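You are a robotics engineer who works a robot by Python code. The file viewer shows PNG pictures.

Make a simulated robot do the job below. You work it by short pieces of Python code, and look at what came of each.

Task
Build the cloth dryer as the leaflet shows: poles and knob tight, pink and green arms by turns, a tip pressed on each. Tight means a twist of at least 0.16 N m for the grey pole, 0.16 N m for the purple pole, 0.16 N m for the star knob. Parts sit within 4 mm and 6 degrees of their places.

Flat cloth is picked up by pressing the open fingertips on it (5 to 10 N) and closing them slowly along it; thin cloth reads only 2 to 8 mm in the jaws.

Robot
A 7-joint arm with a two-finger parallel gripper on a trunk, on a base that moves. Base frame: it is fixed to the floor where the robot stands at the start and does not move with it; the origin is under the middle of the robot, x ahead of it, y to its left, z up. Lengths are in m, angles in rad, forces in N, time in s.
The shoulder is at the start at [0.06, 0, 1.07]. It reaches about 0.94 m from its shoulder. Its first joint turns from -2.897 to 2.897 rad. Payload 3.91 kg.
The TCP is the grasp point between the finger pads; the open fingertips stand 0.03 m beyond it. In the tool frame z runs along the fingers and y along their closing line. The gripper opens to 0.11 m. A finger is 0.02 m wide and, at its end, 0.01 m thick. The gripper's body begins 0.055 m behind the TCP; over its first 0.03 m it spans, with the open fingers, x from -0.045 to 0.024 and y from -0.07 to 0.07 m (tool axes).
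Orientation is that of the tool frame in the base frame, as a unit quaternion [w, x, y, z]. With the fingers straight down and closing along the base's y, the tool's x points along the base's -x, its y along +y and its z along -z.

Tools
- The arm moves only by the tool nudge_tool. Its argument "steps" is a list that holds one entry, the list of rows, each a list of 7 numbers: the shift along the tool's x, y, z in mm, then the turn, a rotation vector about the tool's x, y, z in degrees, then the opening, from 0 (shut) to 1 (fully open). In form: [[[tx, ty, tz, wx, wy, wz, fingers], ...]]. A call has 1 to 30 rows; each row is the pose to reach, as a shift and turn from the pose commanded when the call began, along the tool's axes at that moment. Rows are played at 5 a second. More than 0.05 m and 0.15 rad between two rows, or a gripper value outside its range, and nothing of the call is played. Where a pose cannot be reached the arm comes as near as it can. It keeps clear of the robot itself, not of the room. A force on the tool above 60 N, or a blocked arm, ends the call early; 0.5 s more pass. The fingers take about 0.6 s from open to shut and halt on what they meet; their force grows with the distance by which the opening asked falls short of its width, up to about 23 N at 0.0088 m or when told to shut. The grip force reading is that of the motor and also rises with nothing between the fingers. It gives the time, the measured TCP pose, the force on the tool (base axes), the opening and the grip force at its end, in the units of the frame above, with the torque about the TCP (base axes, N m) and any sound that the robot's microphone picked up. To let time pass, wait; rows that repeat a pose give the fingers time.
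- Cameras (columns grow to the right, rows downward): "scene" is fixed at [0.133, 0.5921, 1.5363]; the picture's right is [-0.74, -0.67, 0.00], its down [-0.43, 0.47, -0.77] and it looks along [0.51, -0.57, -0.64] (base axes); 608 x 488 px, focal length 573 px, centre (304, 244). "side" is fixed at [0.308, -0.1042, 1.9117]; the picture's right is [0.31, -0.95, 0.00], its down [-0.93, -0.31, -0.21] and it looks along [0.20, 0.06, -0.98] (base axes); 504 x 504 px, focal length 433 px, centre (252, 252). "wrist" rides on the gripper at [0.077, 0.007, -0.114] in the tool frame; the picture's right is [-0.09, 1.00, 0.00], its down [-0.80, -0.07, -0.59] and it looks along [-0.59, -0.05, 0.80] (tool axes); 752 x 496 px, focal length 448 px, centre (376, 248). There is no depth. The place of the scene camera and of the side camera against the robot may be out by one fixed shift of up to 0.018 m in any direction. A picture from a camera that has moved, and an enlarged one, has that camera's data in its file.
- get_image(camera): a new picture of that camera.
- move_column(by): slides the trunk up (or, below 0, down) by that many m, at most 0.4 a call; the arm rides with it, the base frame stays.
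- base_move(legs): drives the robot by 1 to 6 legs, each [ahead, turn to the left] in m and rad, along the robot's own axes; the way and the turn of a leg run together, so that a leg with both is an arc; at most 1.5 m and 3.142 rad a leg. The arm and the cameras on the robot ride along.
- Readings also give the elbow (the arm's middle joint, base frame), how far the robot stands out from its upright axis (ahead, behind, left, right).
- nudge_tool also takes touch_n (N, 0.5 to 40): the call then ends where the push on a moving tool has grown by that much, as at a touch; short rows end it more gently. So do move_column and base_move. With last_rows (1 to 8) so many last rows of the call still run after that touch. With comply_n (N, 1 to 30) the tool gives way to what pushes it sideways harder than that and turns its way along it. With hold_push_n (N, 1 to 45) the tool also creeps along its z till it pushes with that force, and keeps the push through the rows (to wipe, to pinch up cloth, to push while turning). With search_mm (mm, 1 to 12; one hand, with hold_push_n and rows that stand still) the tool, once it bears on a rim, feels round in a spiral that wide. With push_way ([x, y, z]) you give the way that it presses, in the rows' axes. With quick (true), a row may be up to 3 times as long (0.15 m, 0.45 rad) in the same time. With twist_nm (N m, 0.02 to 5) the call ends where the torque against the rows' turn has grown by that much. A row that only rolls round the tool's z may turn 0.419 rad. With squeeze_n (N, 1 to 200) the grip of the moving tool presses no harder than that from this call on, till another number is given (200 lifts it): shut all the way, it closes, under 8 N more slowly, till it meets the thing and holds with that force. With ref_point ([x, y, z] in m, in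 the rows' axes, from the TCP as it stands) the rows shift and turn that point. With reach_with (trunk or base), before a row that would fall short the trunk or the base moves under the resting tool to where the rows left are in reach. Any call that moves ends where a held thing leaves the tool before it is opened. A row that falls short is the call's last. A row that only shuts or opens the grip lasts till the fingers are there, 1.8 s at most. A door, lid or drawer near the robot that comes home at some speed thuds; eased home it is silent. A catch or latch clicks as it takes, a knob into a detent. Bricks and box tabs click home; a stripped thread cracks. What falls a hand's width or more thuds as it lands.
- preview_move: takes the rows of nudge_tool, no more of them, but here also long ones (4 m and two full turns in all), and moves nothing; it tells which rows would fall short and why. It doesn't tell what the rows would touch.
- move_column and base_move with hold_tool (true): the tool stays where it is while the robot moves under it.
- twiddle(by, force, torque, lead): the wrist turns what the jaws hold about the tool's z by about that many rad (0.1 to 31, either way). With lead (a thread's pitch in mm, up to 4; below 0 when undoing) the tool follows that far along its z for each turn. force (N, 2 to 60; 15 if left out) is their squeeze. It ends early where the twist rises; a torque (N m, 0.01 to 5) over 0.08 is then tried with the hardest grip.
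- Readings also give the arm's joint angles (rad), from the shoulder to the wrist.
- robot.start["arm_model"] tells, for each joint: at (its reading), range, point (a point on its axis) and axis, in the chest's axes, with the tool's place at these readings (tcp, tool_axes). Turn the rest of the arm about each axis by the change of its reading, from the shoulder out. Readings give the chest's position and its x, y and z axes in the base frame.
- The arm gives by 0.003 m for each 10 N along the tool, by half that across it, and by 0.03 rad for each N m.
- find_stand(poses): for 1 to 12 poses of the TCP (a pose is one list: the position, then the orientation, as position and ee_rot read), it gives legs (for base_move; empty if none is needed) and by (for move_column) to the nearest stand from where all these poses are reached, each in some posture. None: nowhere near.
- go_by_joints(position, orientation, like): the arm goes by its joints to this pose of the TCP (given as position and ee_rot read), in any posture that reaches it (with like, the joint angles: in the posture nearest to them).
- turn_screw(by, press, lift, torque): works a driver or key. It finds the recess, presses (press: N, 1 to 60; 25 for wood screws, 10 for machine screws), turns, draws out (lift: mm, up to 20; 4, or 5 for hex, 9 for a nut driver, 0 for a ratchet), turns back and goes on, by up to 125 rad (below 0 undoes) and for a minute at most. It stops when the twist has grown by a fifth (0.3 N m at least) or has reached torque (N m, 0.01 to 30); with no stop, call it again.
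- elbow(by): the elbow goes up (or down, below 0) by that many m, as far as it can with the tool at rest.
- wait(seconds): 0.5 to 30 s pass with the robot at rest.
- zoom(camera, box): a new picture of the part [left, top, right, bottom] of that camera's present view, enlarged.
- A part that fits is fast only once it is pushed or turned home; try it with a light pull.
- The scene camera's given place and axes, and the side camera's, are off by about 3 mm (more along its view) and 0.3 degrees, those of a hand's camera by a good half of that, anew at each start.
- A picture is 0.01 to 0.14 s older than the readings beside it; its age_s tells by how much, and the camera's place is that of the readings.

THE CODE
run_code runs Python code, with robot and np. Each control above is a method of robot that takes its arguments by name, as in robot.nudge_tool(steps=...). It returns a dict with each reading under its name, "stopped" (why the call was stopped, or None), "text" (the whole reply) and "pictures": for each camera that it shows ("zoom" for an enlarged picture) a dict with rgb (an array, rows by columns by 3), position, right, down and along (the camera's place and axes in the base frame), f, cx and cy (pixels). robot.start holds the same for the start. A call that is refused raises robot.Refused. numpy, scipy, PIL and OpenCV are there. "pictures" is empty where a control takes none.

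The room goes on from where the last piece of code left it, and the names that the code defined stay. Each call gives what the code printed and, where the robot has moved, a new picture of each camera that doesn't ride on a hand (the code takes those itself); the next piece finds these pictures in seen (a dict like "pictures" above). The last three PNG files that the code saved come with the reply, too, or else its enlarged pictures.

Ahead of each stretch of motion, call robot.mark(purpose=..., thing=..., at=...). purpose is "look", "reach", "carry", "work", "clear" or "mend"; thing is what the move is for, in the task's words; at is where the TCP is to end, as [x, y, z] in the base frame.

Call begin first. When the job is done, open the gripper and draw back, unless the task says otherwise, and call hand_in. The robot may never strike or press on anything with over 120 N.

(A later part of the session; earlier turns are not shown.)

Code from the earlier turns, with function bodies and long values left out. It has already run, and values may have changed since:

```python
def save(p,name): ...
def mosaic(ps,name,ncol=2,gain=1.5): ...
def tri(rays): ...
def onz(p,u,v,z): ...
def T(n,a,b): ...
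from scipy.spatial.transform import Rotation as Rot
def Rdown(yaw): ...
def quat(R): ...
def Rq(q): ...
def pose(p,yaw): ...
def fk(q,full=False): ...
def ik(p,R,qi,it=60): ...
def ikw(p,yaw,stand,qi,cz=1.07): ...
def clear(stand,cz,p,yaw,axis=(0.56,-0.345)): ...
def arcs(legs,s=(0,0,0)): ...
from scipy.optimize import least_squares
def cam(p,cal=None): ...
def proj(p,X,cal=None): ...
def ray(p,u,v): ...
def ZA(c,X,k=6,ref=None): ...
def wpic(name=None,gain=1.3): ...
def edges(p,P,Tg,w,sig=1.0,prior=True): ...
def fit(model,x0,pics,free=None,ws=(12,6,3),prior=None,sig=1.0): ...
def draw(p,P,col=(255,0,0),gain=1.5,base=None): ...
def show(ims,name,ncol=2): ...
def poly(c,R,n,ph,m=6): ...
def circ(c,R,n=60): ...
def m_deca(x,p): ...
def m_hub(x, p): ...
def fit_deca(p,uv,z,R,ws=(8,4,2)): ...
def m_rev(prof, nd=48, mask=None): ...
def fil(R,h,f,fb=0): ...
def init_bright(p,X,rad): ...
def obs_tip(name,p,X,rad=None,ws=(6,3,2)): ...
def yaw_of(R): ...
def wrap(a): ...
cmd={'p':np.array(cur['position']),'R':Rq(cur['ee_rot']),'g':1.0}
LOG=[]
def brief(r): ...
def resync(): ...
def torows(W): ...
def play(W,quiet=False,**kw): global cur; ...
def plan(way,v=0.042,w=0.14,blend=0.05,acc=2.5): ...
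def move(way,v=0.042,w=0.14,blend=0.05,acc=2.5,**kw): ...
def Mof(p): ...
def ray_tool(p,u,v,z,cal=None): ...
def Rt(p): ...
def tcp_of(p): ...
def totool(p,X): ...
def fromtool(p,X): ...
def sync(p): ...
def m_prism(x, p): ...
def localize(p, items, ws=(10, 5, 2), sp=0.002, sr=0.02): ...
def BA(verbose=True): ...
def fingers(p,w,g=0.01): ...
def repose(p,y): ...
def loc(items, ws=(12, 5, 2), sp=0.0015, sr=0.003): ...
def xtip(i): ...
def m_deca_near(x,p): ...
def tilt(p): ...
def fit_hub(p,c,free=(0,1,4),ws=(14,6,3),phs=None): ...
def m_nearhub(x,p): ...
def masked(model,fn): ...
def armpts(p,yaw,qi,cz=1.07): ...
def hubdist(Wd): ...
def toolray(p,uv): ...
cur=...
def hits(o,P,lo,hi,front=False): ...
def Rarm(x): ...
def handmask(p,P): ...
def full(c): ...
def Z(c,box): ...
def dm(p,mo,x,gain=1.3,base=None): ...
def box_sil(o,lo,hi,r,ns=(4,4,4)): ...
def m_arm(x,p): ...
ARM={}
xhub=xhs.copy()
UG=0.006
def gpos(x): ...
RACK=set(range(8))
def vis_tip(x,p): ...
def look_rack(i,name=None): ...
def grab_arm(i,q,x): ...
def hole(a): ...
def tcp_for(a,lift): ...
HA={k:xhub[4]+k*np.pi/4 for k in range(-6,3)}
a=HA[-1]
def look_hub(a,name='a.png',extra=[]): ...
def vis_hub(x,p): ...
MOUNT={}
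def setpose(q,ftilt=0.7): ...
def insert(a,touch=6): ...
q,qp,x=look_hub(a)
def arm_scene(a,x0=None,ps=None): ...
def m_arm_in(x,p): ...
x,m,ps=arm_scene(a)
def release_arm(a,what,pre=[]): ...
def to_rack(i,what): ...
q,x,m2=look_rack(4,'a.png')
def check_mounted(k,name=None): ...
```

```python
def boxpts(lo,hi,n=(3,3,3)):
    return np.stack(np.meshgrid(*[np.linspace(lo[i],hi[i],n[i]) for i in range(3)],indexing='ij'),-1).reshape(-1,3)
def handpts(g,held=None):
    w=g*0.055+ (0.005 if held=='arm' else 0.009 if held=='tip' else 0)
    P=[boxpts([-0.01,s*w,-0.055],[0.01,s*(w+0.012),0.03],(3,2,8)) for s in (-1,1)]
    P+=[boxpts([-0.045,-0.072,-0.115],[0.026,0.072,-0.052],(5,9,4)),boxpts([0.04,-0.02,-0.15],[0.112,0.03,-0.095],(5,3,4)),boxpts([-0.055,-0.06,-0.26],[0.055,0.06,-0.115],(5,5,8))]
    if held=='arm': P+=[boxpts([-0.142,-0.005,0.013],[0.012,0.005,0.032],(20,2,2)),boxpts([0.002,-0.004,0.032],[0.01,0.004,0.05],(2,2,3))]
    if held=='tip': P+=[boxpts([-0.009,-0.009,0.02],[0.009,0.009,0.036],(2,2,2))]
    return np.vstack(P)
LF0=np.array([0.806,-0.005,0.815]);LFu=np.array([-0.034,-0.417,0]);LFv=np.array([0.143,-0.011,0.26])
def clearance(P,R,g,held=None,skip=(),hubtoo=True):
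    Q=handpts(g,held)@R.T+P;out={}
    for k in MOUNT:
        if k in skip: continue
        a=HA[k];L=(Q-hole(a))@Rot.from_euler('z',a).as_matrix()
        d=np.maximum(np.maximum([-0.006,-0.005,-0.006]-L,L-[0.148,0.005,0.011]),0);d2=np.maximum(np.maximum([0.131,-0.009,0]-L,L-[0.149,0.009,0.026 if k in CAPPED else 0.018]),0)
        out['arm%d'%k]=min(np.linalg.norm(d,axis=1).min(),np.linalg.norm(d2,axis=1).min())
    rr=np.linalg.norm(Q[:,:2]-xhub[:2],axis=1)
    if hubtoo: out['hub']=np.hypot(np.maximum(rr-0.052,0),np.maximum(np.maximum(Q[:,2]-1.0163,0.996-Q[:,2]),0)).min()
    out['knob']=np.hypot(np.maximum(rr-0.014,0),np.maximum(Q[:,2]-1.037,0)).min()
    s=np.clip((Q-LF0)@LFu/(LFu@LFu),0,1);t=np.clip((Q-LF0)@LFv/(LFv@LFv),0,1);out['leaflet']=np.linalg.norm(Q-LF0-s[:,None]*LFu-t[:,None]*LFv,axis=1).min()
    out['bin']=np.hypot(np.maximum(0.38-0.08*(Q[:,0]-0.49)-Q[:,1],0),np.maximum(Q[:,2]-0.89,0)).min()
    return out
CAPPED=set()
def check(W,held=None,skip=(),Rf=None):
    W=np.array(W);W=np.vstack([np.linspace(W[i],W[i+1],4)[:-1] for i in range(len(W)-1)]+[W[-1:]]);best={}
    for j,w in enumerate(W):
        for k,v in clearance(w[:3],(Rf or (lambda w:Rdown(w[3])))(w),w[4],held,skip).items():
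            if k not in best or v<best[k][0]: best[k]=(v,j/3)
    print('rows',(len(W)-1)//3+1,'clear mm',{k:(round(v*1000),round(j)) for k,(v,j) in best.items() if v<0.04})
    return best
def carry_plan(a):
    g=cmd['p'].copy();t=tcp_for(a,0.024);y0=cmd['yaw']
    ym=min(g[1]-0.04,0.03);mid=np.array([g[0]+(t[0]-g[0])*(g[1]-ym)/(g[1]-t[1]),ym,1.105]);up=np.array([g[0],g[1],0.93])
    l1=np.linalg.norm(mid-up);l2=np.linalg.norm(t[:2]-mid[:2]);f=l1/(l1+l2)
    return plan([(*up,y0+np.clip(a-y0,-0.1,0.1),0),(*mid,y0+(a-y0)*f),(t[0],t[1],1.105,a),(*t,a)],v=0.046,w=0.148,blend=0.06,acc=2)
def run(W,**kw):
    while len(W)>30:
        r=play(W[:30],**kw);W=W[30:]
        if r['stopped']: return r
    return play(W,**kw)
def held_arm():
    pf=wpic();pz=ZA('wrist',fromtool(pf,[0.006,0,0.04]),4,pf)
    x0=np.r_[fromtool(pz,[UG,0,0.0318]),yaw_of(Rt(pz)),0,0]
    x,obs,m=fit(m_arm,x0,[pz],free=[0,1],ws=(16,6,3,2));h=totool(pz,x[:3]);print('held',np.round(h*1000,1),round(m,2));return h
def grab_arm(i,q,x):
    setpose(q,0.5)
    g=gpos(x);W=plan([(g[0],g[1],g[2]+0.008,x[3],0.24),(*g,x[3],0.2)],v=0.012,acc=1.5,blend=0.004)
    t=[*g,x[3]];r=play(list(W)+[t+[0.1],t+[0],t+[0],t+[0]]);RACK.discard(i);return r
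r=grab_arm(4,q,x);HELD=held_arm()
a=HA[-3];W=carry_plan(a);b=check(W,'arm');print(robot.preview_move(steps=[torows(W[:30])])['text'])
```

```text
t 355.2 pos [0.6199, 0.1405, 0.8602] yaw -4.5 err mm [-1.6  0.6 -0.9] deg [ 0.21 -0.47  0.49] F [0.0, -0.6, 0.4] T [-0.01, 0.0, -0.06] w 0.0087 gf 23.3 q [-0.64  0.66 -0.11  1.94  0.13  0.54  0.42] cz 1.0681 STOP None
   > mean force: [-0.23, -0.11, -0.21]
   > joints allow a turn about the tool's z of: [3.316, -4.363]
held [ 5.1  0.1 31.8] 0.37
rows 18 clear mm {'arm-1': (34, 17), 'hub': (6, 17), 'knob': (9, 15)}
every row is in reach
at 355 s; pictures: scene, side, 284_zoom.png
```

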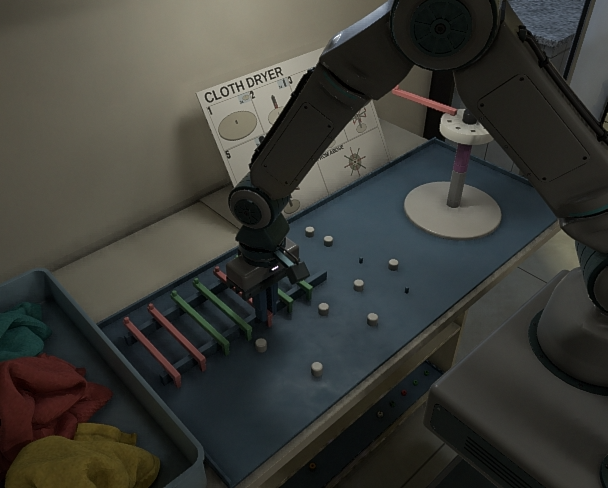

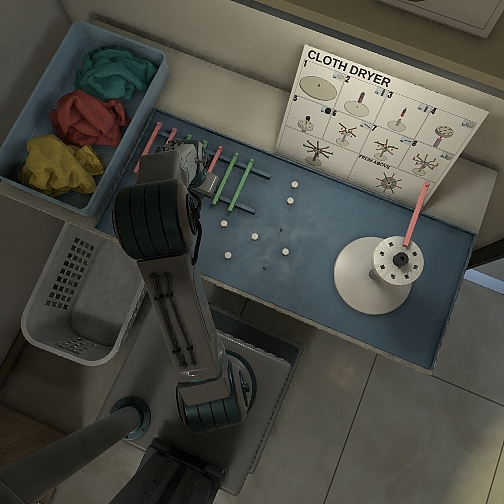

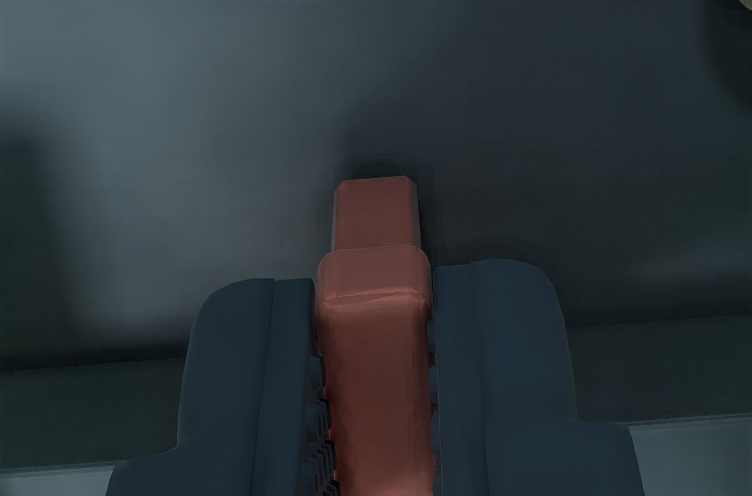

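```python
def carry_plan(a,zt=1.118):
    g=cmd['p'].copy();t=tcp_for(a,0.024);y0=cmd['yaw']
    ym=min(g[1]-0.04,0.03);mid=np.array([g[0]+(t[0]-g[0])*(g[1]-ym)/(g[1]-t[1]),ym,zt-0.005]);up=np.array([g[0],g[1],0.93])
    l1=np.linalg.norm(mid-up);l2=np.linalg.norm(t[:2]-mid[:2]);f=l1/(l1+l2)
    return plan([(*up,y0+np.clip(a-y0,-0.1,0.1),0),(*mid,y0+(a-y0)*f),(t[0],t[1],zt,a),(*t,a)],v=0.046,w=0.148,blend=0.06,acc=2)
def hover_arm(k,what):
    global q,qp,x,HELD
    a=HA[k];W=carry_plan(a);b=check(W,'arm')
    if min(v for n,(v,j) in b.items() if n!='hub')<0.012: print('too close');return False
    pv=robot.preview_move(steps=[torows(W[:30])])['text']
    if pv!='every row is in reach': print(pv);return False
    robot.mark(purpose='carry',thing=what,at=[float(v) for v in tcp_for(a,0)])
    r=run(W)
    if r['stopped']: return False
    q,qp,x=look_hub(a)
    ps=ZA('scene',hole(a)+0.04*np.array([np.cos(a),np.sin(a),0.3]),5)
    show([dm(q,vis_hub,xhub,1),dm(qp,vis_hub,xhub,1,dm(qp,m_arm,x,1)),dm(ps,m_arm,x,1)],'a.png')
    return True
hover_arm(-3,'pink arm')
```

```text
rows 18 clear mm {'arm-1': (34, 17), 'hub': (6, 17), 'knob': (15, 16)}
t 359.3 pos [0.5572, -0.3905, 1.0697] yaw -94.6 err mm [ 1.4 -0.9 -2.4] deg [ 0.49 -0.02  0.18] F [-0.6, 0.4, -0.3] T [-0.02, -0.03, -0.03] w 0.0087 gf 23.5 q [ 0.05  0.43 -0.74  1.74  0.33  1.1   0.65] cz 1.0695 STOP None
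   > joints allow a turn about the tool's z of: [2.967, -4.014]
y [ -0.5   0.5   0.6 -18.6  -0.4   4.1] 0.25 true-cmd [ 1.6 -0.3 -0.6] tilt [-0.66 -0.02 -0.  ] yaw-hole 0.21 peg-hole [ 1.48 -0.73 23.32] in tool [ 5.  -0.  31.8] 0.09
at 359 s; pictures: scene, side, a.png
```

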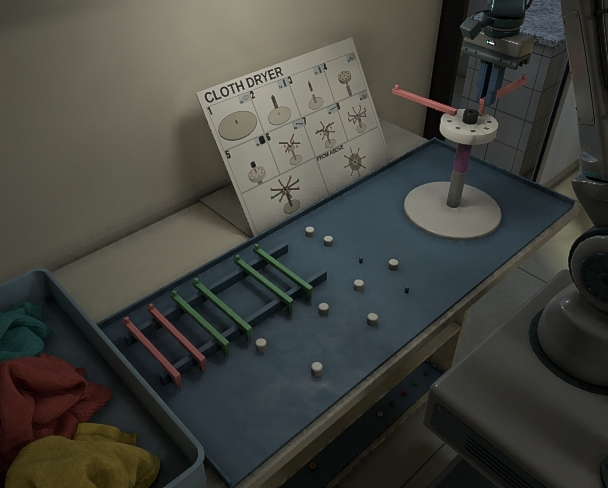

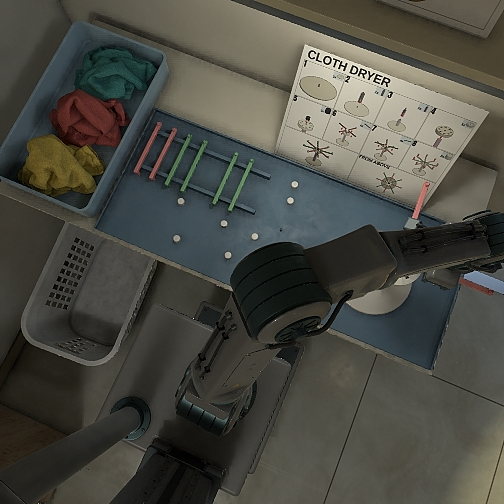

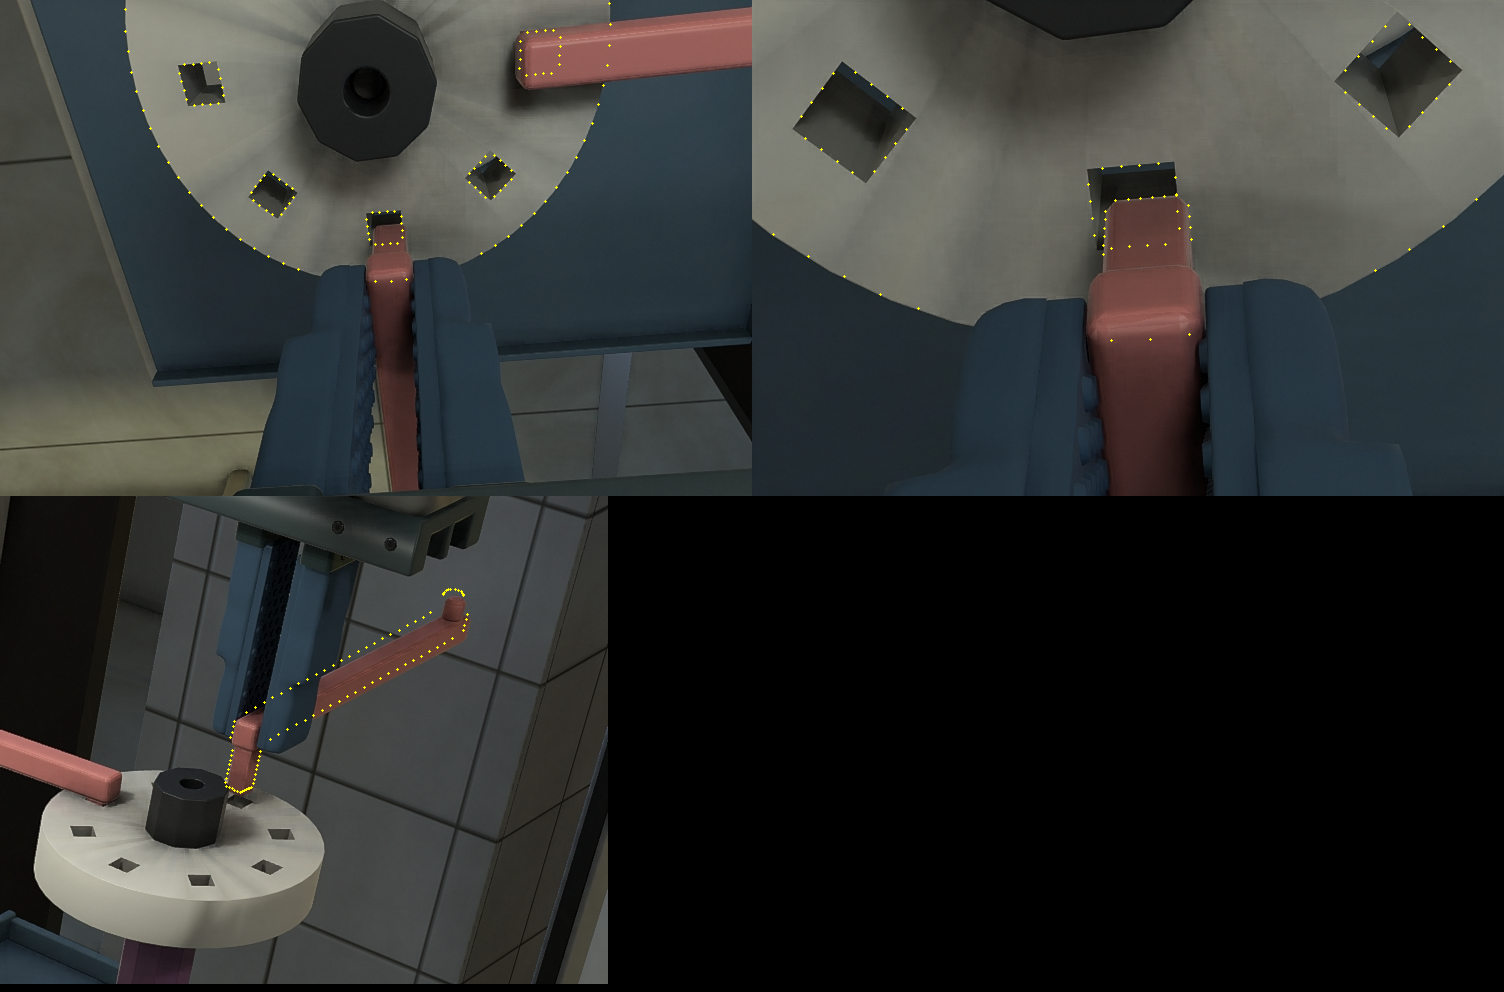

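```python
def Rw(w): return Rdown(w[3])@(Rot.from_euler('y',w[5]).as_matrix() if len(w)>5 else np.eye(3))
def torows(W):
    rows=[]
    for w in W:
        d=cmd['R'].T@(np.array(w[:3])-cmd['p'])*1000;rv=np.degrees(Rot.from_matrix(cmd['R'].T@Rw(w)).as_rotvec())
        rows.append([float(v) for v in (*d,*rv,np.clip(w[4],0,1))])
    return rows
def play(W,quiet=False,**kw):
    global cur
    W=np.array(W,float);r=robot.nudge_tool(steps=[torows(W)],**kw);cur=r
    cmd.update(p=W[-1,:3].copy(),R=Rw(W[-1]),yaw=W[-1,3],g=W[-1,4],pitch=W[-1,5] if W.shape[1]>5 else 0.)
    LOG.append((dict(cmd),r['position'],r['ee_rot'],r['force'],r['stopped']))
    if not quiet: brief(r)
    return r
def brief(r):
    R=Rq(r['ee_rot']);e=Rot.from_matrix(R@cmd['R'].T).as_rotvec()
    print('t',r['time_s'],'pos',r['position'],'err mm',np.round((np.array(r['position'])-cmd['p'])*1000,1),'deg',np.round(np.degrees(e),2),'F',r.get('mean force',r['force']),'T',r['torque'],'w',r['grip_width'],'gf',r['grip_force'],'q',np.round(r['joint angles'],2))
    known=('time_s','position','ee_rot','force:','mean force','torque:','grip_','joint angles','joints allow','elbow','trunk travel','robot x','stands out','chest')
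    for l in r['text'].split('\n'):
        if not l.startswith(known): print('   >',l[:110])
def loc(items,ws=(12,5,2),sp=0.0012,sr=0.002):
    y=np.zeros(6)
    for w in ws:
        ob=[]
        for p,mo,x in items:
            edges(p,np.zeros((1,3))+x[:3],np.ones((1,3)),2)
            q=repose(p,y);P,Tg,vis=mo(x,q);e,n,ok,b=edges(q,P,Tg,w);k=ok&vis;ob.append((p,P[k],e[k],n[k]))
        c=max(0.7,w/4);g=lambda y:np.concatenate([((proj(repose(p,y),P)-e)*n).sum(1) for p,P,e,n in ob])
        def f(y):
            r=g(y);return np.r_[np.sign(r)*c*np.sqrt(np.log1p((r/c)**2)),y[:3]/sp,y[3:]/sr]
        y=least_squares(f,y,x_scale=1e-3).x
    return y,np.median(abs(g(y)))
HOLDING=None
def vis_hub(x,p):
    P,Tg,v=m_hub(x,p);o,_=cam(p)
    v=v&~hits(o,P,x[:3]+[-0.0135,-0.0135,-0.001],x[:3]+[0.0135,0.0135,0.021])
    for k in MOUNT:
        R=Rot.from_euler('z',HA[k]).as_matrix();v&=~hits((o-hole(HA[k]))@R,(P-hole(HA[k]))@R,[-0.008,-0.007,-0.002],[0.15,0.007,0.013])
    if p['cam']=='wrist':
        v&=~handmask(p,P)
        if HOLDING=='arm': v&=~hits(totool(p,o),totool(p,P),[-0.14,-0.0055,0.02],[0.012,0.0055,0.051])
    return P,Tg,v
def look_hub(a,name='a.png'):
    pf=wpic();pz=ZA('wrist',xhub[:3]+0.35*(hole(a)-xhub[:3]),1.5,pf);pp=ZA('wrist',hole(a)+[0,0,0.008],3,pf)
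    y,m=loc([(pz,vis_hub,xhub),(pp,vis_hub,xhub)],ws=(14,7,3,2));q=repose(pz,y);qp=repose(pp,y)
    x0=np.r_[fromtool(q,HELD),yaw_of(Rt(q)),0,0]
    x,obs,m2=fit(m_arm,x0,[qp],free=[0,1],ws=(10,5,2))
    print('y',np.round(y*1000,1),round(m,2),'true-cmd',np.round((tcp_of(q)-cmd['p'])*1000,1),'tilt',np.round(tilt(q),2),'yaw-hole',round(np.degrees(wrap(yaw_of(Rt(q))-a)),2),'peg-hole',np.round((x[:3]-hole(a))*1000,2),'in tool',np.round(totool(q,x[:3])*1000,1),round(m2,2))
    ps=ZA('scene',hole(a)+0.06*np.array([np.cos(a),np.sin(a),0.3]),5)
    x2,obs,m=fit(m_arm,x,[ps],free=[2,4],ws=(10,5,2),prior=lambda z:[(z[2]-x[2])/0.0003,z[4]/0.02]);print('scene: dz',round((x2[2]-x[2])*1000,1),'pitch',round(np.degrees(x2[4]),2),round(m,2))
    x[4]=x2[4];x,obs,m2=fit(m_arm,x,[qp],free=[0,1],ws=(4,2))
    if name: show([dm(q,vis_hub,xhub,1),dm(qp,vis_hub,xhub,1,dm(qp,m_arm,x,1)),dm(ps,m_arm,x2,1)],name)
    return q,qp,x
HOLDING='arm'
q,qp,x=look_hub(a)
def insert(a,q,x,touch=6):
    # bring the held arm (pose x) level and square over the hole, then down
    global SEAT
    cmd['p']=tcp_of(q);dy=wrap(yaw_of(Rt(q))-cmd['yaw']);cmd['yaw']+=dy;cmd['R']=Rot.from_euler('z',dy).as_matrix()@cmd['R']
    pit=float(np.clip(-x[4],-0.025,0.025)) if abs(x[4])>0.008 else 0.
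    bot=x[:3]+Rarm(x)@[0,0,-0.018];off=(bot-cmd['p'])@cmd['R'];R=Rw([0,0,0,a,0,pit])
    tt=lambda h:hole(a)+[0,0,h-0.018]-R@off
    z0=x[2]-xhub[2];hs=[max(z0-0.002,0.021),0.0202,0.019,0.017,0.014,0.0105,0.007,0.004,0.0015,-0.0005,-0.002]
    r=play([[*tt(h),a,0,pit] for h in hs],touch_n=touch);SEAT=tt(0)
    if r['stopped']: cmd['p'][2]=r['position'][2]
    print('depth left mm',round((r['position'][2]-SEAT[2])*1000,1))
    return r
print(Rw([0,0,0,0,0,-0.1])@[-1,0,0])
```

```text
y [-0.6 -0.6  0.1 -0.7  0.4 -0.4] 0.1 true-cmd [ 1.5 -1.4 -1.1] tilt [ 0.36  0.03 -0.  ] yaw-hole -0.05 peg-hole [ 1.4  -0.97 22.95] in tool [ 5.3 -0.1 31.8] 0.24
scene: dz -1.0 pitch 0.8 0.77
[0.995  0.     0.0998]
at 359 s; pictures: a.png
```

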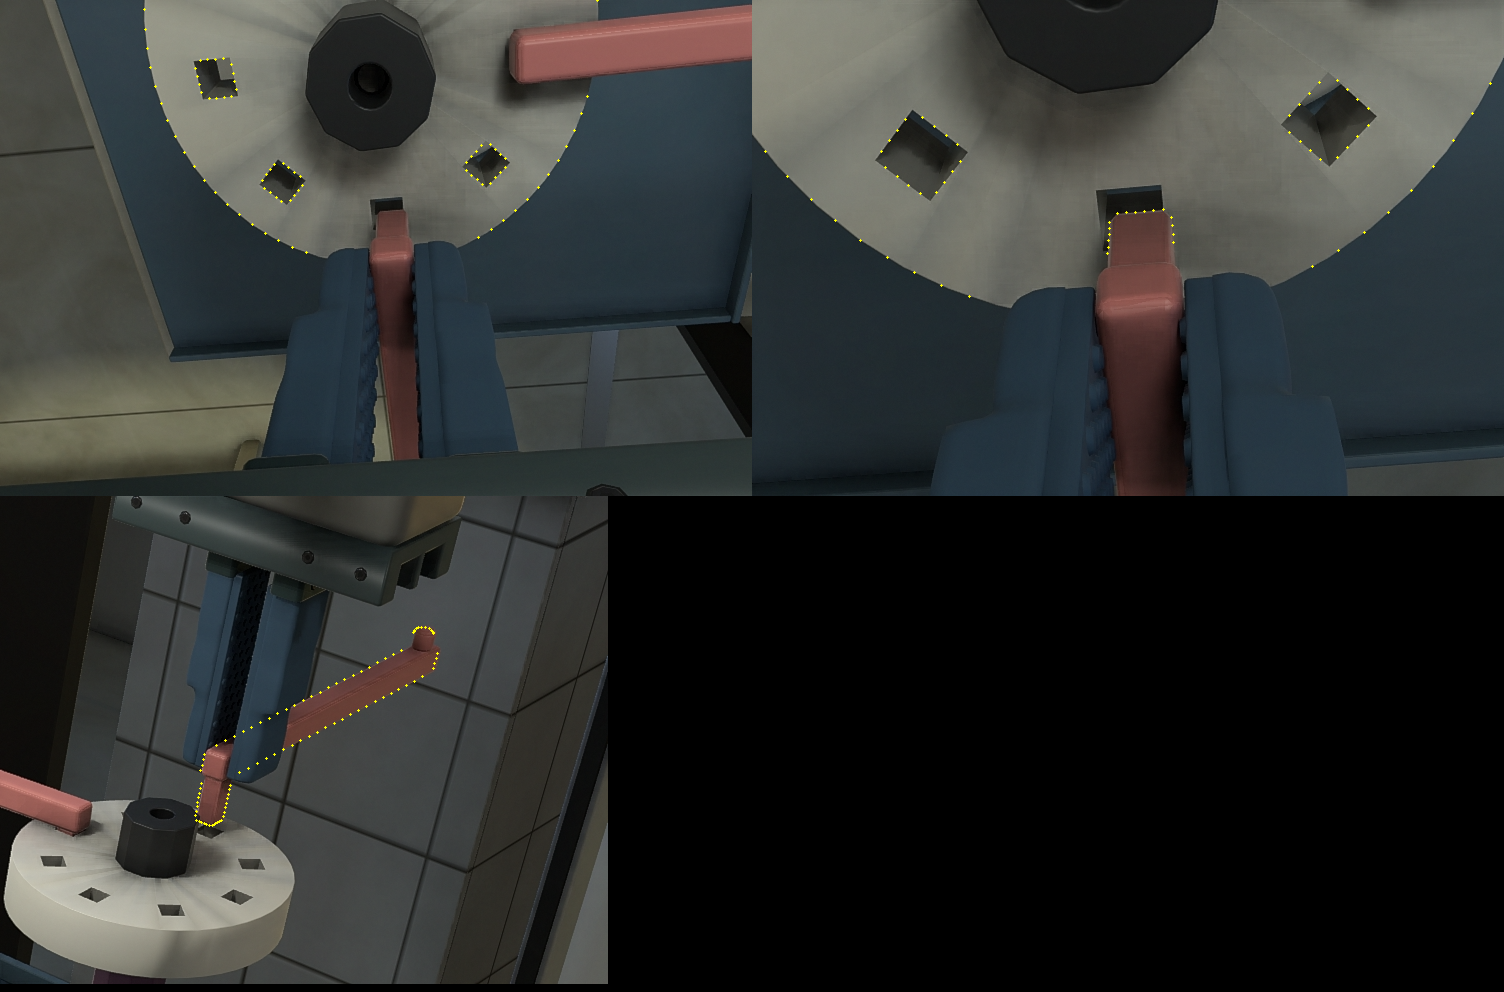

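```python
r=insert(a,q,x)
x3,m,ps=arm_scene(a);print('height',(x3[2]-xhub[2])*1000,'pitch',np.degrees(x3[4]),m)
pp=ZA('wrist',hole(a)+[0,0,0.008],3)
show([pp['rgb'],dm(ps,m_arm_in,x3,1.2)],'a.png')
```

```text
t 362.2 pos [0.5553, -0.3879, 1.0484] err mm [-0.7  1.5  2.3] deg [0.56 0.02 0.02] F [-0.1, 0.4, 1.4] T [0.04, -0.03, -0.01] w 0.0087 gf 22.9 q [ 0.05  0.45 -0.73  1.78  0.34  1.04  0.64]
   > stopped in row 11: the force on the tool changed by as much as was asked; the commanded pose now lies on the r
depth left mm 0.3
height 0.22535773616061405 pitch 0.20968384022244463 0.1851098605230398
at 362 s; pictures: scene, side, a.png
```

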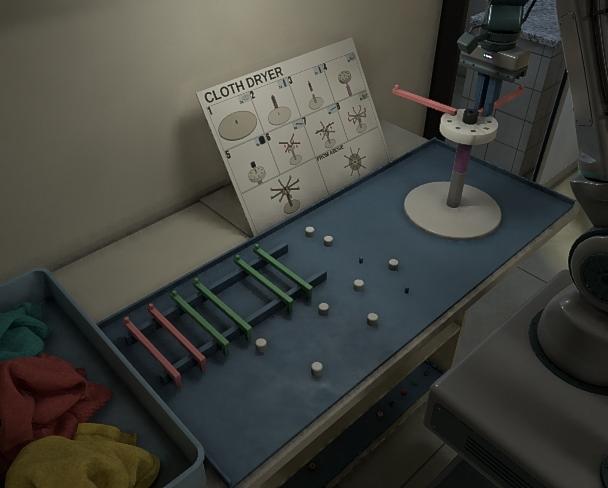

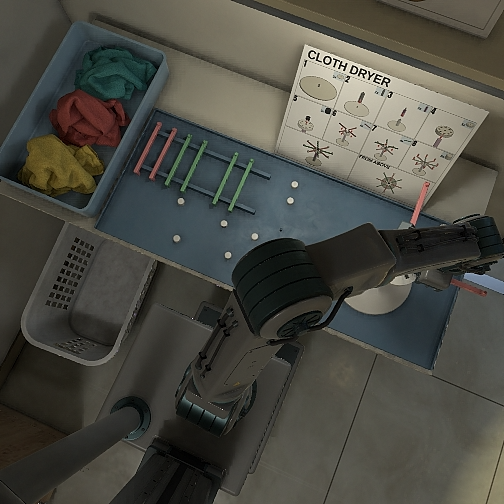

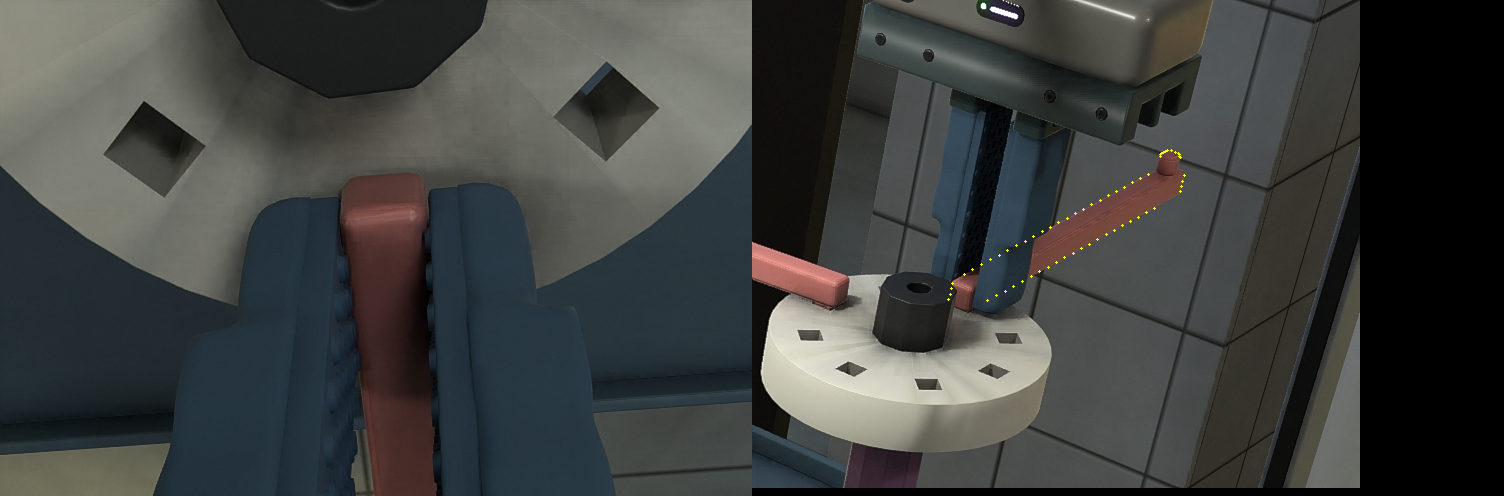

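```python
def release_arm(k,what):
    global HOLDING
    a=HA[k];t=cmd['p'].copy();z=t[2];pit=cmd.get('pitch',0)
    robot.mark(purpose='clear',thing=what,at=[float(t[0]),float(t[1]),float(z+0.035)])
    r=play([[t[0],t[1],z,a,0.18,pit],[t[0],t[1],z+0.001,a,0.18,pit],[t[0],t[1],z+0.005,a,0.18,pit*0.7],[t[0],t[1],z+0.018,a,0.18,pit*0.3],[t[0],t[1],z+0.037,a,0.18,0]])
    MOUNT[k]=np.r_[hole(a),a,0.035,0];HOLDING=None;return r
def to_rack(i,what):
    g=gpos(ARM[i]);p=cmd['p'];ya=ARM[i][3];y0=cmd['yaw']
    mid=np.array([0.60,-0.12,1.11]);f=np.linalg.norm(mid-p)/(np.linalg.norm(mid-p)+np.linalg.norm(g+[0,0,0.09]-mid))
    W=plan([(*mid,y0+(ya-y0)*f,0.27),(g[0],g[1],0.95,ya,0.27),(g[0],g[1],0.886)],v=0.046,w=0.148,blend=0.06,acc=2)
    b=check(W)
    if min(v for n,(v,j) in b.items())<0.012: print('too close');return None
    robot.mark(purpose='reach',thing=what,at=[float(v) for v in g])
    return run(W)
release_arm(-3,'pink arm')
if to_rack(1,'pink arm'):
    q,x,m2=look_rack(1,'a.png')
    MOUNT[-3]=check_mounted(-3)
    mosaic([Z('scene',[60,280,280,456]),Z('wrist',[450,0,752,199])],'b.png',2,1.6)
```

```text
t 363.9 pos [0.5554, -0.3889, 1.0843] err mm [-0.6  0.5 -1.1] deg [ 0.32 -0.01  0.18] F [-0.4, 1.0, 0.8] T [0.02, -0.01, 0.02] w 0.0198 gf 0.0 q [ 0.05  0.41 -0.74  1.72  0.31  1.14  0.67]
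rows 19 clear mm {'arm-1': (31, 0), 'arm-3': (29, 0), 'knob': (20, 0)}
t 368.2 pos [0.6308, 0.2776, 0.8878] err mm [-2.5  3.1  1.8] deg [ 0.11 -0.12  0.18] F [1.2, -0.2, 0.0] T [0.0, -0.04, 0.01] w 0.0287 gf 0.0 q [-0.83  0.76 -0.09  1.61  0.09  0.77  0.68]
n 5 y [ 1.  -0.7  0.2  1.4  0.  -2.7] 0.35 true-cmd [-2.6  2.5  2.7] tilt [ 0.1  -0.06 -0.  ] dyaw 0.09 arm resid [-0.2  0.1  0.  -1.7] 0.14
arm -3 peg off [ 0.1  0.1 -0. ] yaw -1.37 pitch -1.94 0.29
at 368 s; pictures: scene, side, a.png, b.png
```

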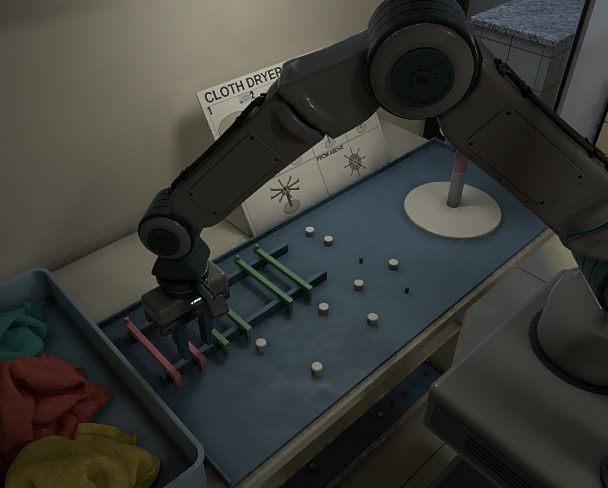

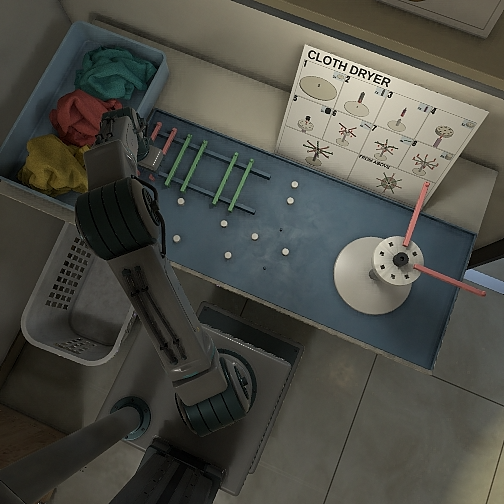

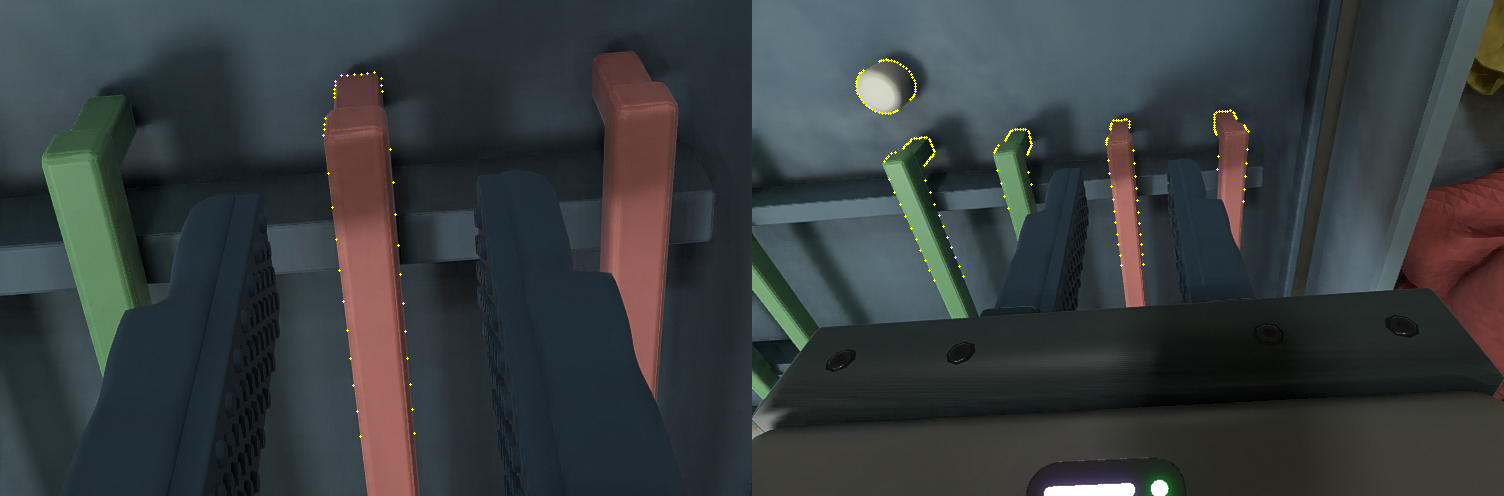

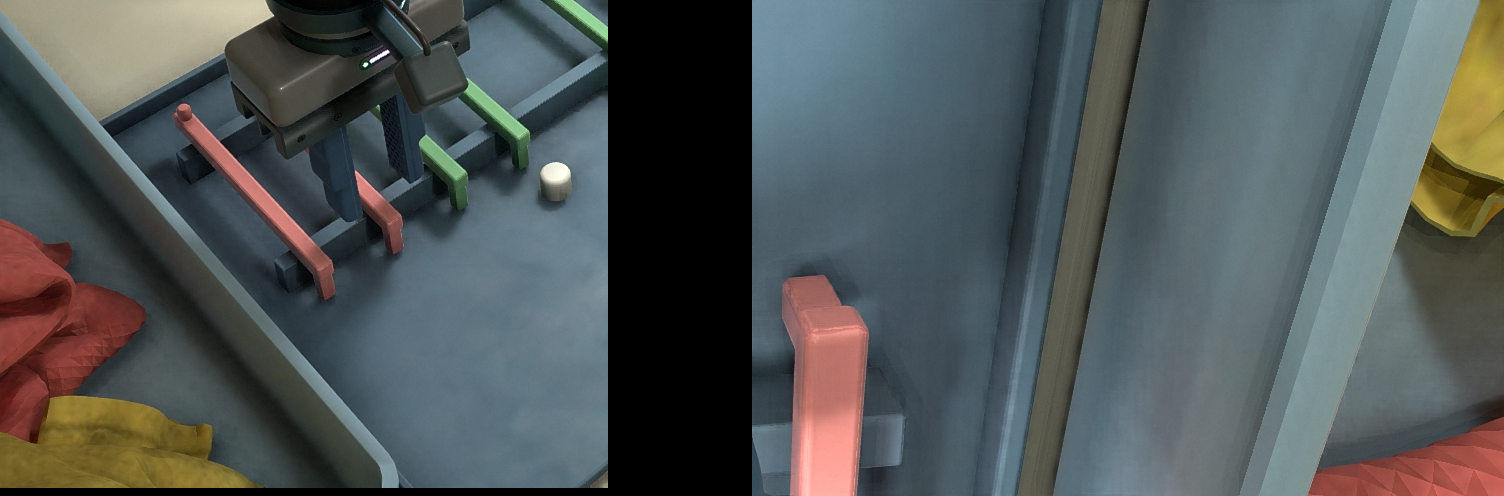

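```python
MOUNT[-3]=np.r_[hole(HA[-3]),HA[-3],0.035,0]
pa=Z('scene',[60,280,280,456]);pb=Z('wrist',[450,0,752,199])
o,d1=ray(pa,0,24);_,d2=ray(pa,378,466);n=np.cross(d1,d2)
for uv in ((726,0),(560,495),(638,0),(488,495)):
    ow,d=ray(pb,*uv);print(ow+d*((o-ow)@n)/(d@n))
r=grab_arm(1,q,x);HELD=held_arm();HOLDING='arm'
if 0.007<r['grip_width']<0.011: hover_arm(1,'pink arm')
```

```text
[0.5846 0.3792 0.8755]
[0.6413 0.3744 0.8768]
[0.5854 0.3766 0.8655]
[0.6468 0.3713 0.8663]
t 370.3 pos [0.6326, 0.2741, 0.8603] err mm [-0.5 -0.4 -0.6] deg [ 0.11 -0.12  0.28] F [0.11, 0.0, 0.19] T [0.0, 0.03, 0.0] w 0.009 gf 23.0 q [-0.82  0.81 -0.09  1.62  0.1   0.72  0.67]
held [ 5.5  0.1 31.8] 0.13
rows 18 clear mm {'arm-1': (35, 17), 'hub': (6, 17), 'knob': (17, 17)}
t 374.3 pos [0.5642, -0.3057, 1.0702] err mm [ 1.1 -1.1 -1.9] deg [ 0.32 -0.01  0.18] F [-0.2, 0.1, 0.2] T [-0.02, 0.03, -0.02] w 0.009 gf 23.3 q [ 0.19  0.25 -0.32  1.9   0.1   1.01 -2.15]
y [ 1.1  0.1  0.3  0.5  0.  -0.6] 0.13 true-cmd [ 1.2 -3.2 -1.4] tilt [ 0.24 -0.02  0.  ] yaw-hole 0.19 peg-hole [ 0.89 -2.65 22.56] in tool [ 5.2  0.4 31.8] 0.24
scene: dz 0.2 pitch -0.55 0.41
at 374 s; pictures: scene, side, a.png
```

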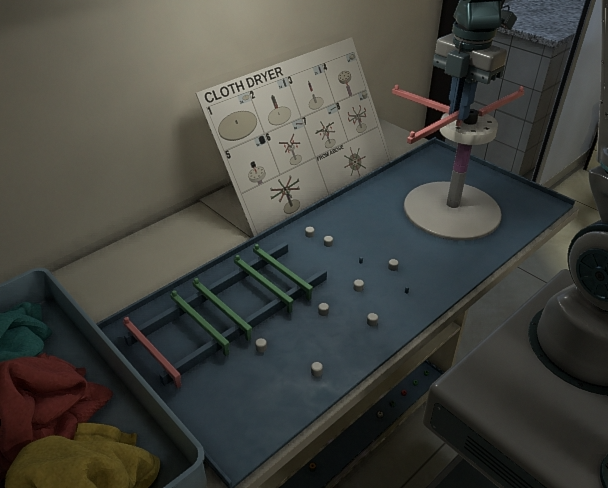

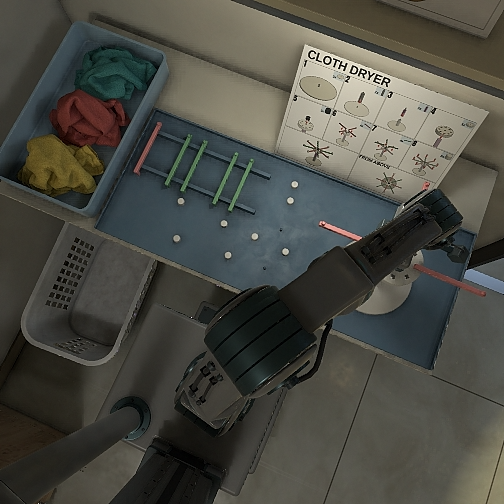

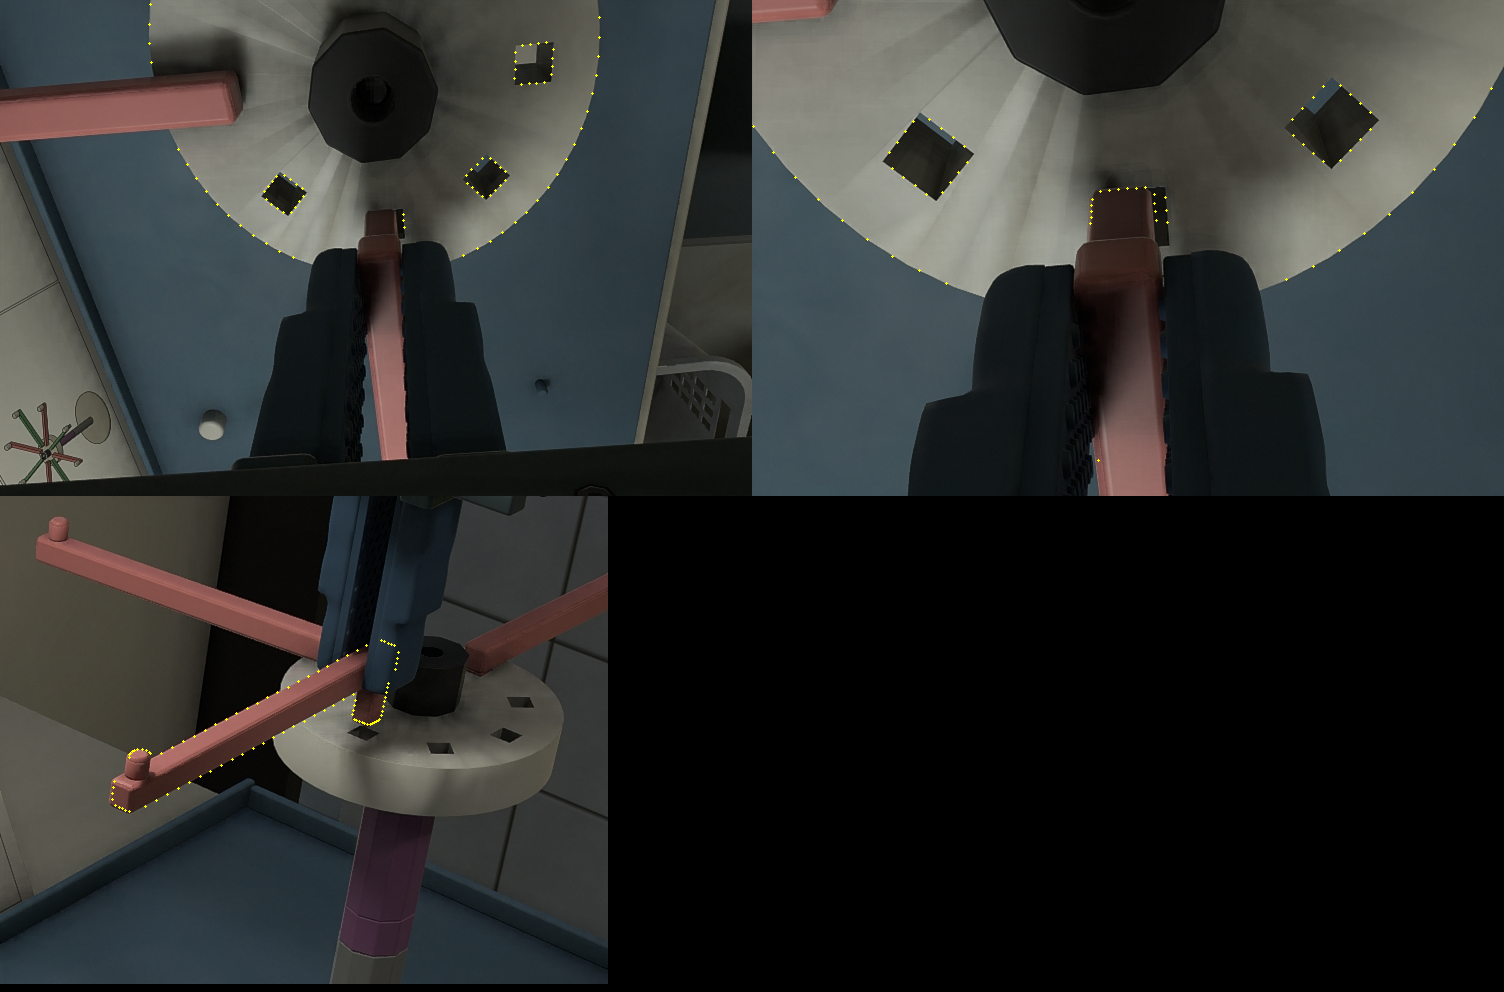

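```python
def place_arm(k):
    a=HA[k];r=insert(a,q,x)
    x3,m,ps=arm_scene(a);print('height',round((x3[2]-xhub[2])*1000,1),'pitch',round(np.degrees(x3[4]),2),round(m,2))
    pp=ZA('wrist',hole(a)+[0,0,0.008],3)
    show([pp['rgb'],dm(ps,m_arm_in,x3,1.2)],'c.png')
    return abs(r['position'][2]-SEAT[2])<0.0025 and abs(r['force'][2])<12
ok=place_arm(1);print(ok)
if ok:
    release_arm(1,'pink arm')
    if to_rack(0,'pink arm'): q,x,m2=look_rack(0,'a.png')
```

```text
t 376.7 pos [0.563, -0.3021, 1.0475] err mm [-0.4  2.6  1.4] deg [ 0.23 -0.03  0.18] F [-0.4, 0.1, 6.1] T [0.03, 0.07, -0.03] w 0.009 gf 22.4 q [ 0.19  0.27 -0.32  1.94  0.1   0.94 -2.14]
depth left mm -0.6
height 0.6 pitch 0.48 0.26
True
t 378.8 pos [0.5638, -0.3032, 1.0825] err mm [ 0.4  1.5 -0.6] deg [ 0.32 -0.01  0.18] F [-0.1, 0.6, -0.3] T [-0.06, -0.01, -0.02] w 0.02 gf 0.1 q [ 0.19  0.23 -0.32  1.88  0.09  1.04 -2.13]
rows 18 clear mm {'arm1': (28, 0), 'hub': (38, 0), 'knob': (36, 0), 'bin': (22, 16)}
t 382.9 pos [0.6377, 0.3208, 0.888] err mm [0.5 1.4 2. ] deg [ 0.46 -0.02 -0.11] F [-0.3, -0.3, -1.5] T [0.0, 0.0, 0.04] w 0.0289 gf 0.1 q [-0.89  0.84 -0.12  1.47  0.12  0.84  0.72]
n 3 y [ 1.2  0.2  0.1 -0.1 -0.1 -0.8] 0.38 true-cmd [1.1 2.7 2.3] tilt [0.33 0.05 0.  ] dyaw -0.26 arm resid [-0.   0.   0.   0.3] 0.22
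at 383 s; pictures: scene, side, c.png, a.png
```

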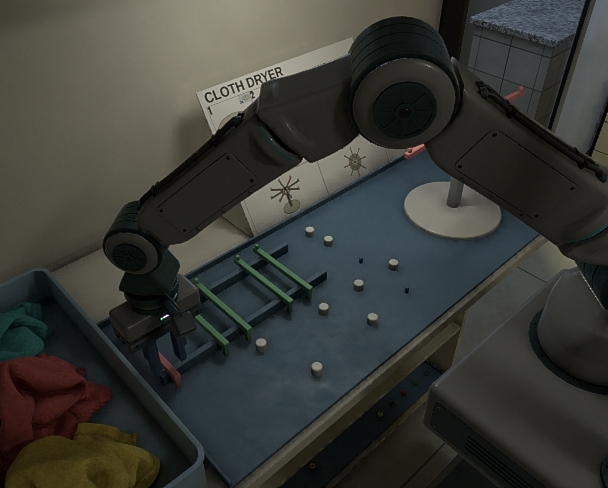

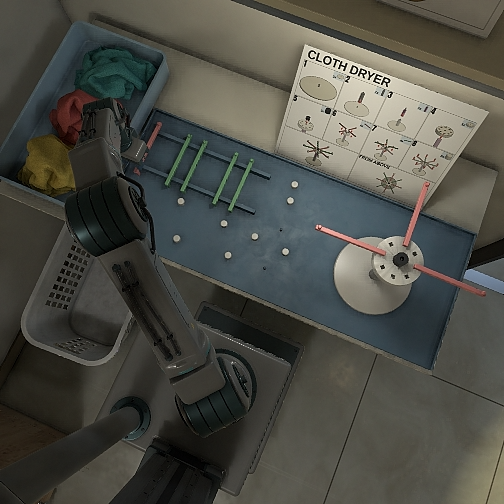

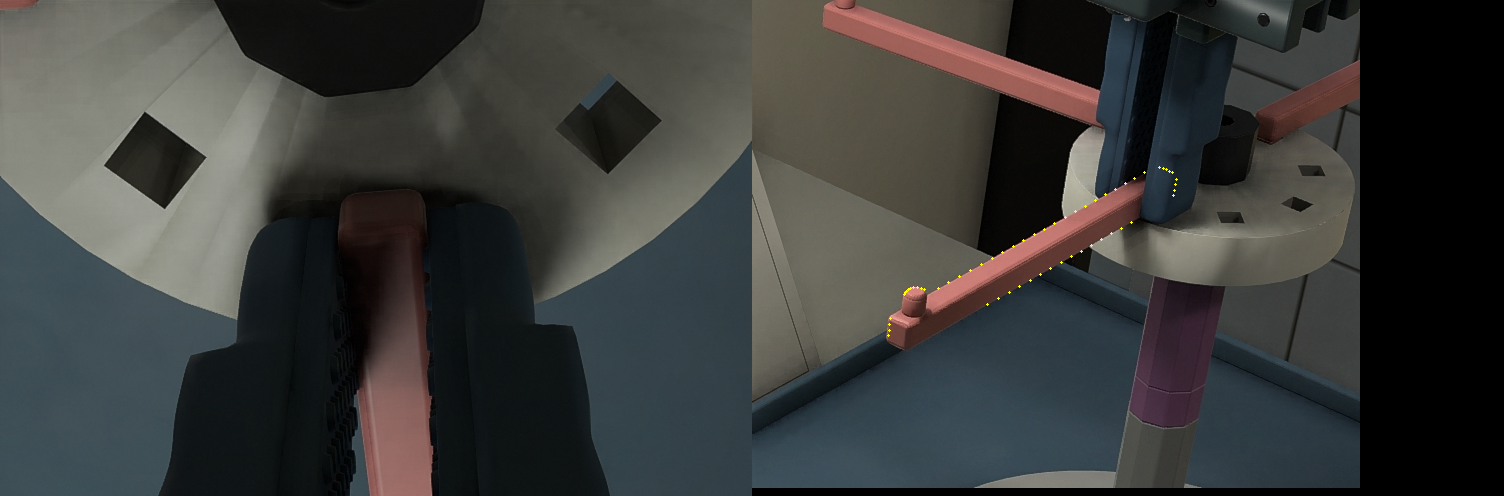

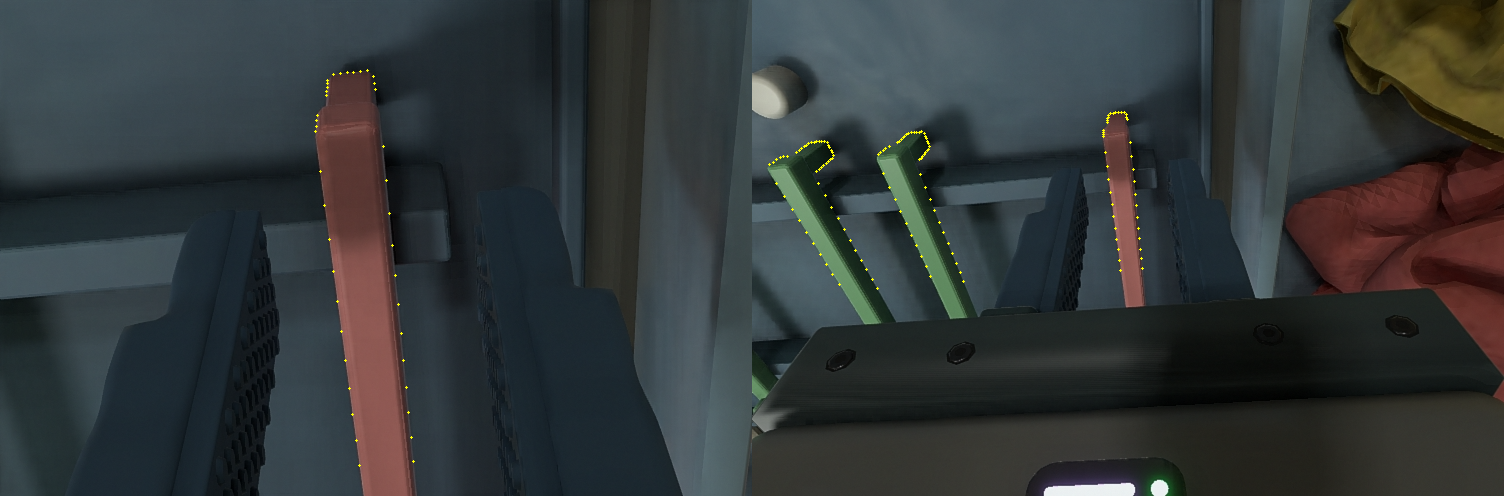

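```python
def grab_arm(i,q,x,f=0.5):
    setpose(q,f)
    g=gpos(x);W=plan([(g[0],g[1],g[2]+0.008,x[3],0.24),(*g,x[3],0.2)],v=0.012,acc=1.5,blend=0.004)
    t=[*g,x[3]];r=play(list(W)+[t+[0.1],t+[0],t+[0],t+[0]]);RACK.discard(i);return r
r=grab_arm(0,q,x,0.9);HELD=held_arm();HOLDING='arm'
if 0.007<r['grip_width']<0.011: hover_arm(-5,'pink arm')
```

```text
t 385.2 pos [0.6353, 0.3194, 0.8596] err mm [-1.8  0.  -1.2] deg [-0.01 -0.23 -0.01] F [0.06, 0.12, -0.03] T [0.0, 0.0, -0.02] w 0.009 gf 22.9 q [-0.89  0.88 -0.11  1.48  0.12  0.79  0.72]
held [ 5.  -0.  31.8] 0.08
rows 25 clear mm {'arm-3': (34, 24), 'arm1': (32, 17), 'hub': (6, 24), 'knob': (17, 24), 'bin': (32, 0)}
t 390.7 pos [0.5183, -0.3422, 1.0724] err mm [1.  1.6 0.3] deg [-0.1   0.23  0.1 ] F [-0.2, 0.0, -0.4] T [0.0, -0.05, -0.01] w 0.009 gf 23.3 q [-0.29  0.35 -1.07  1.94  0.35  1.05  2.19]
y [-0.2 -1.7  1.4 -0.6  0.6 -0.6] 0.13 true-cmd [ 2.1 -0.6  1.5] tilt [-0.14  0.19 -0.  ] yaw-hole -0.03 peg-hole [ 2.02 -1.12 25.5 ] in tool [ 5.1  0.4 31.8] 0.19
scene: dz 0.3 pitch 0.01 0.64
at 391 s; pictures: scene, side, a.png
```

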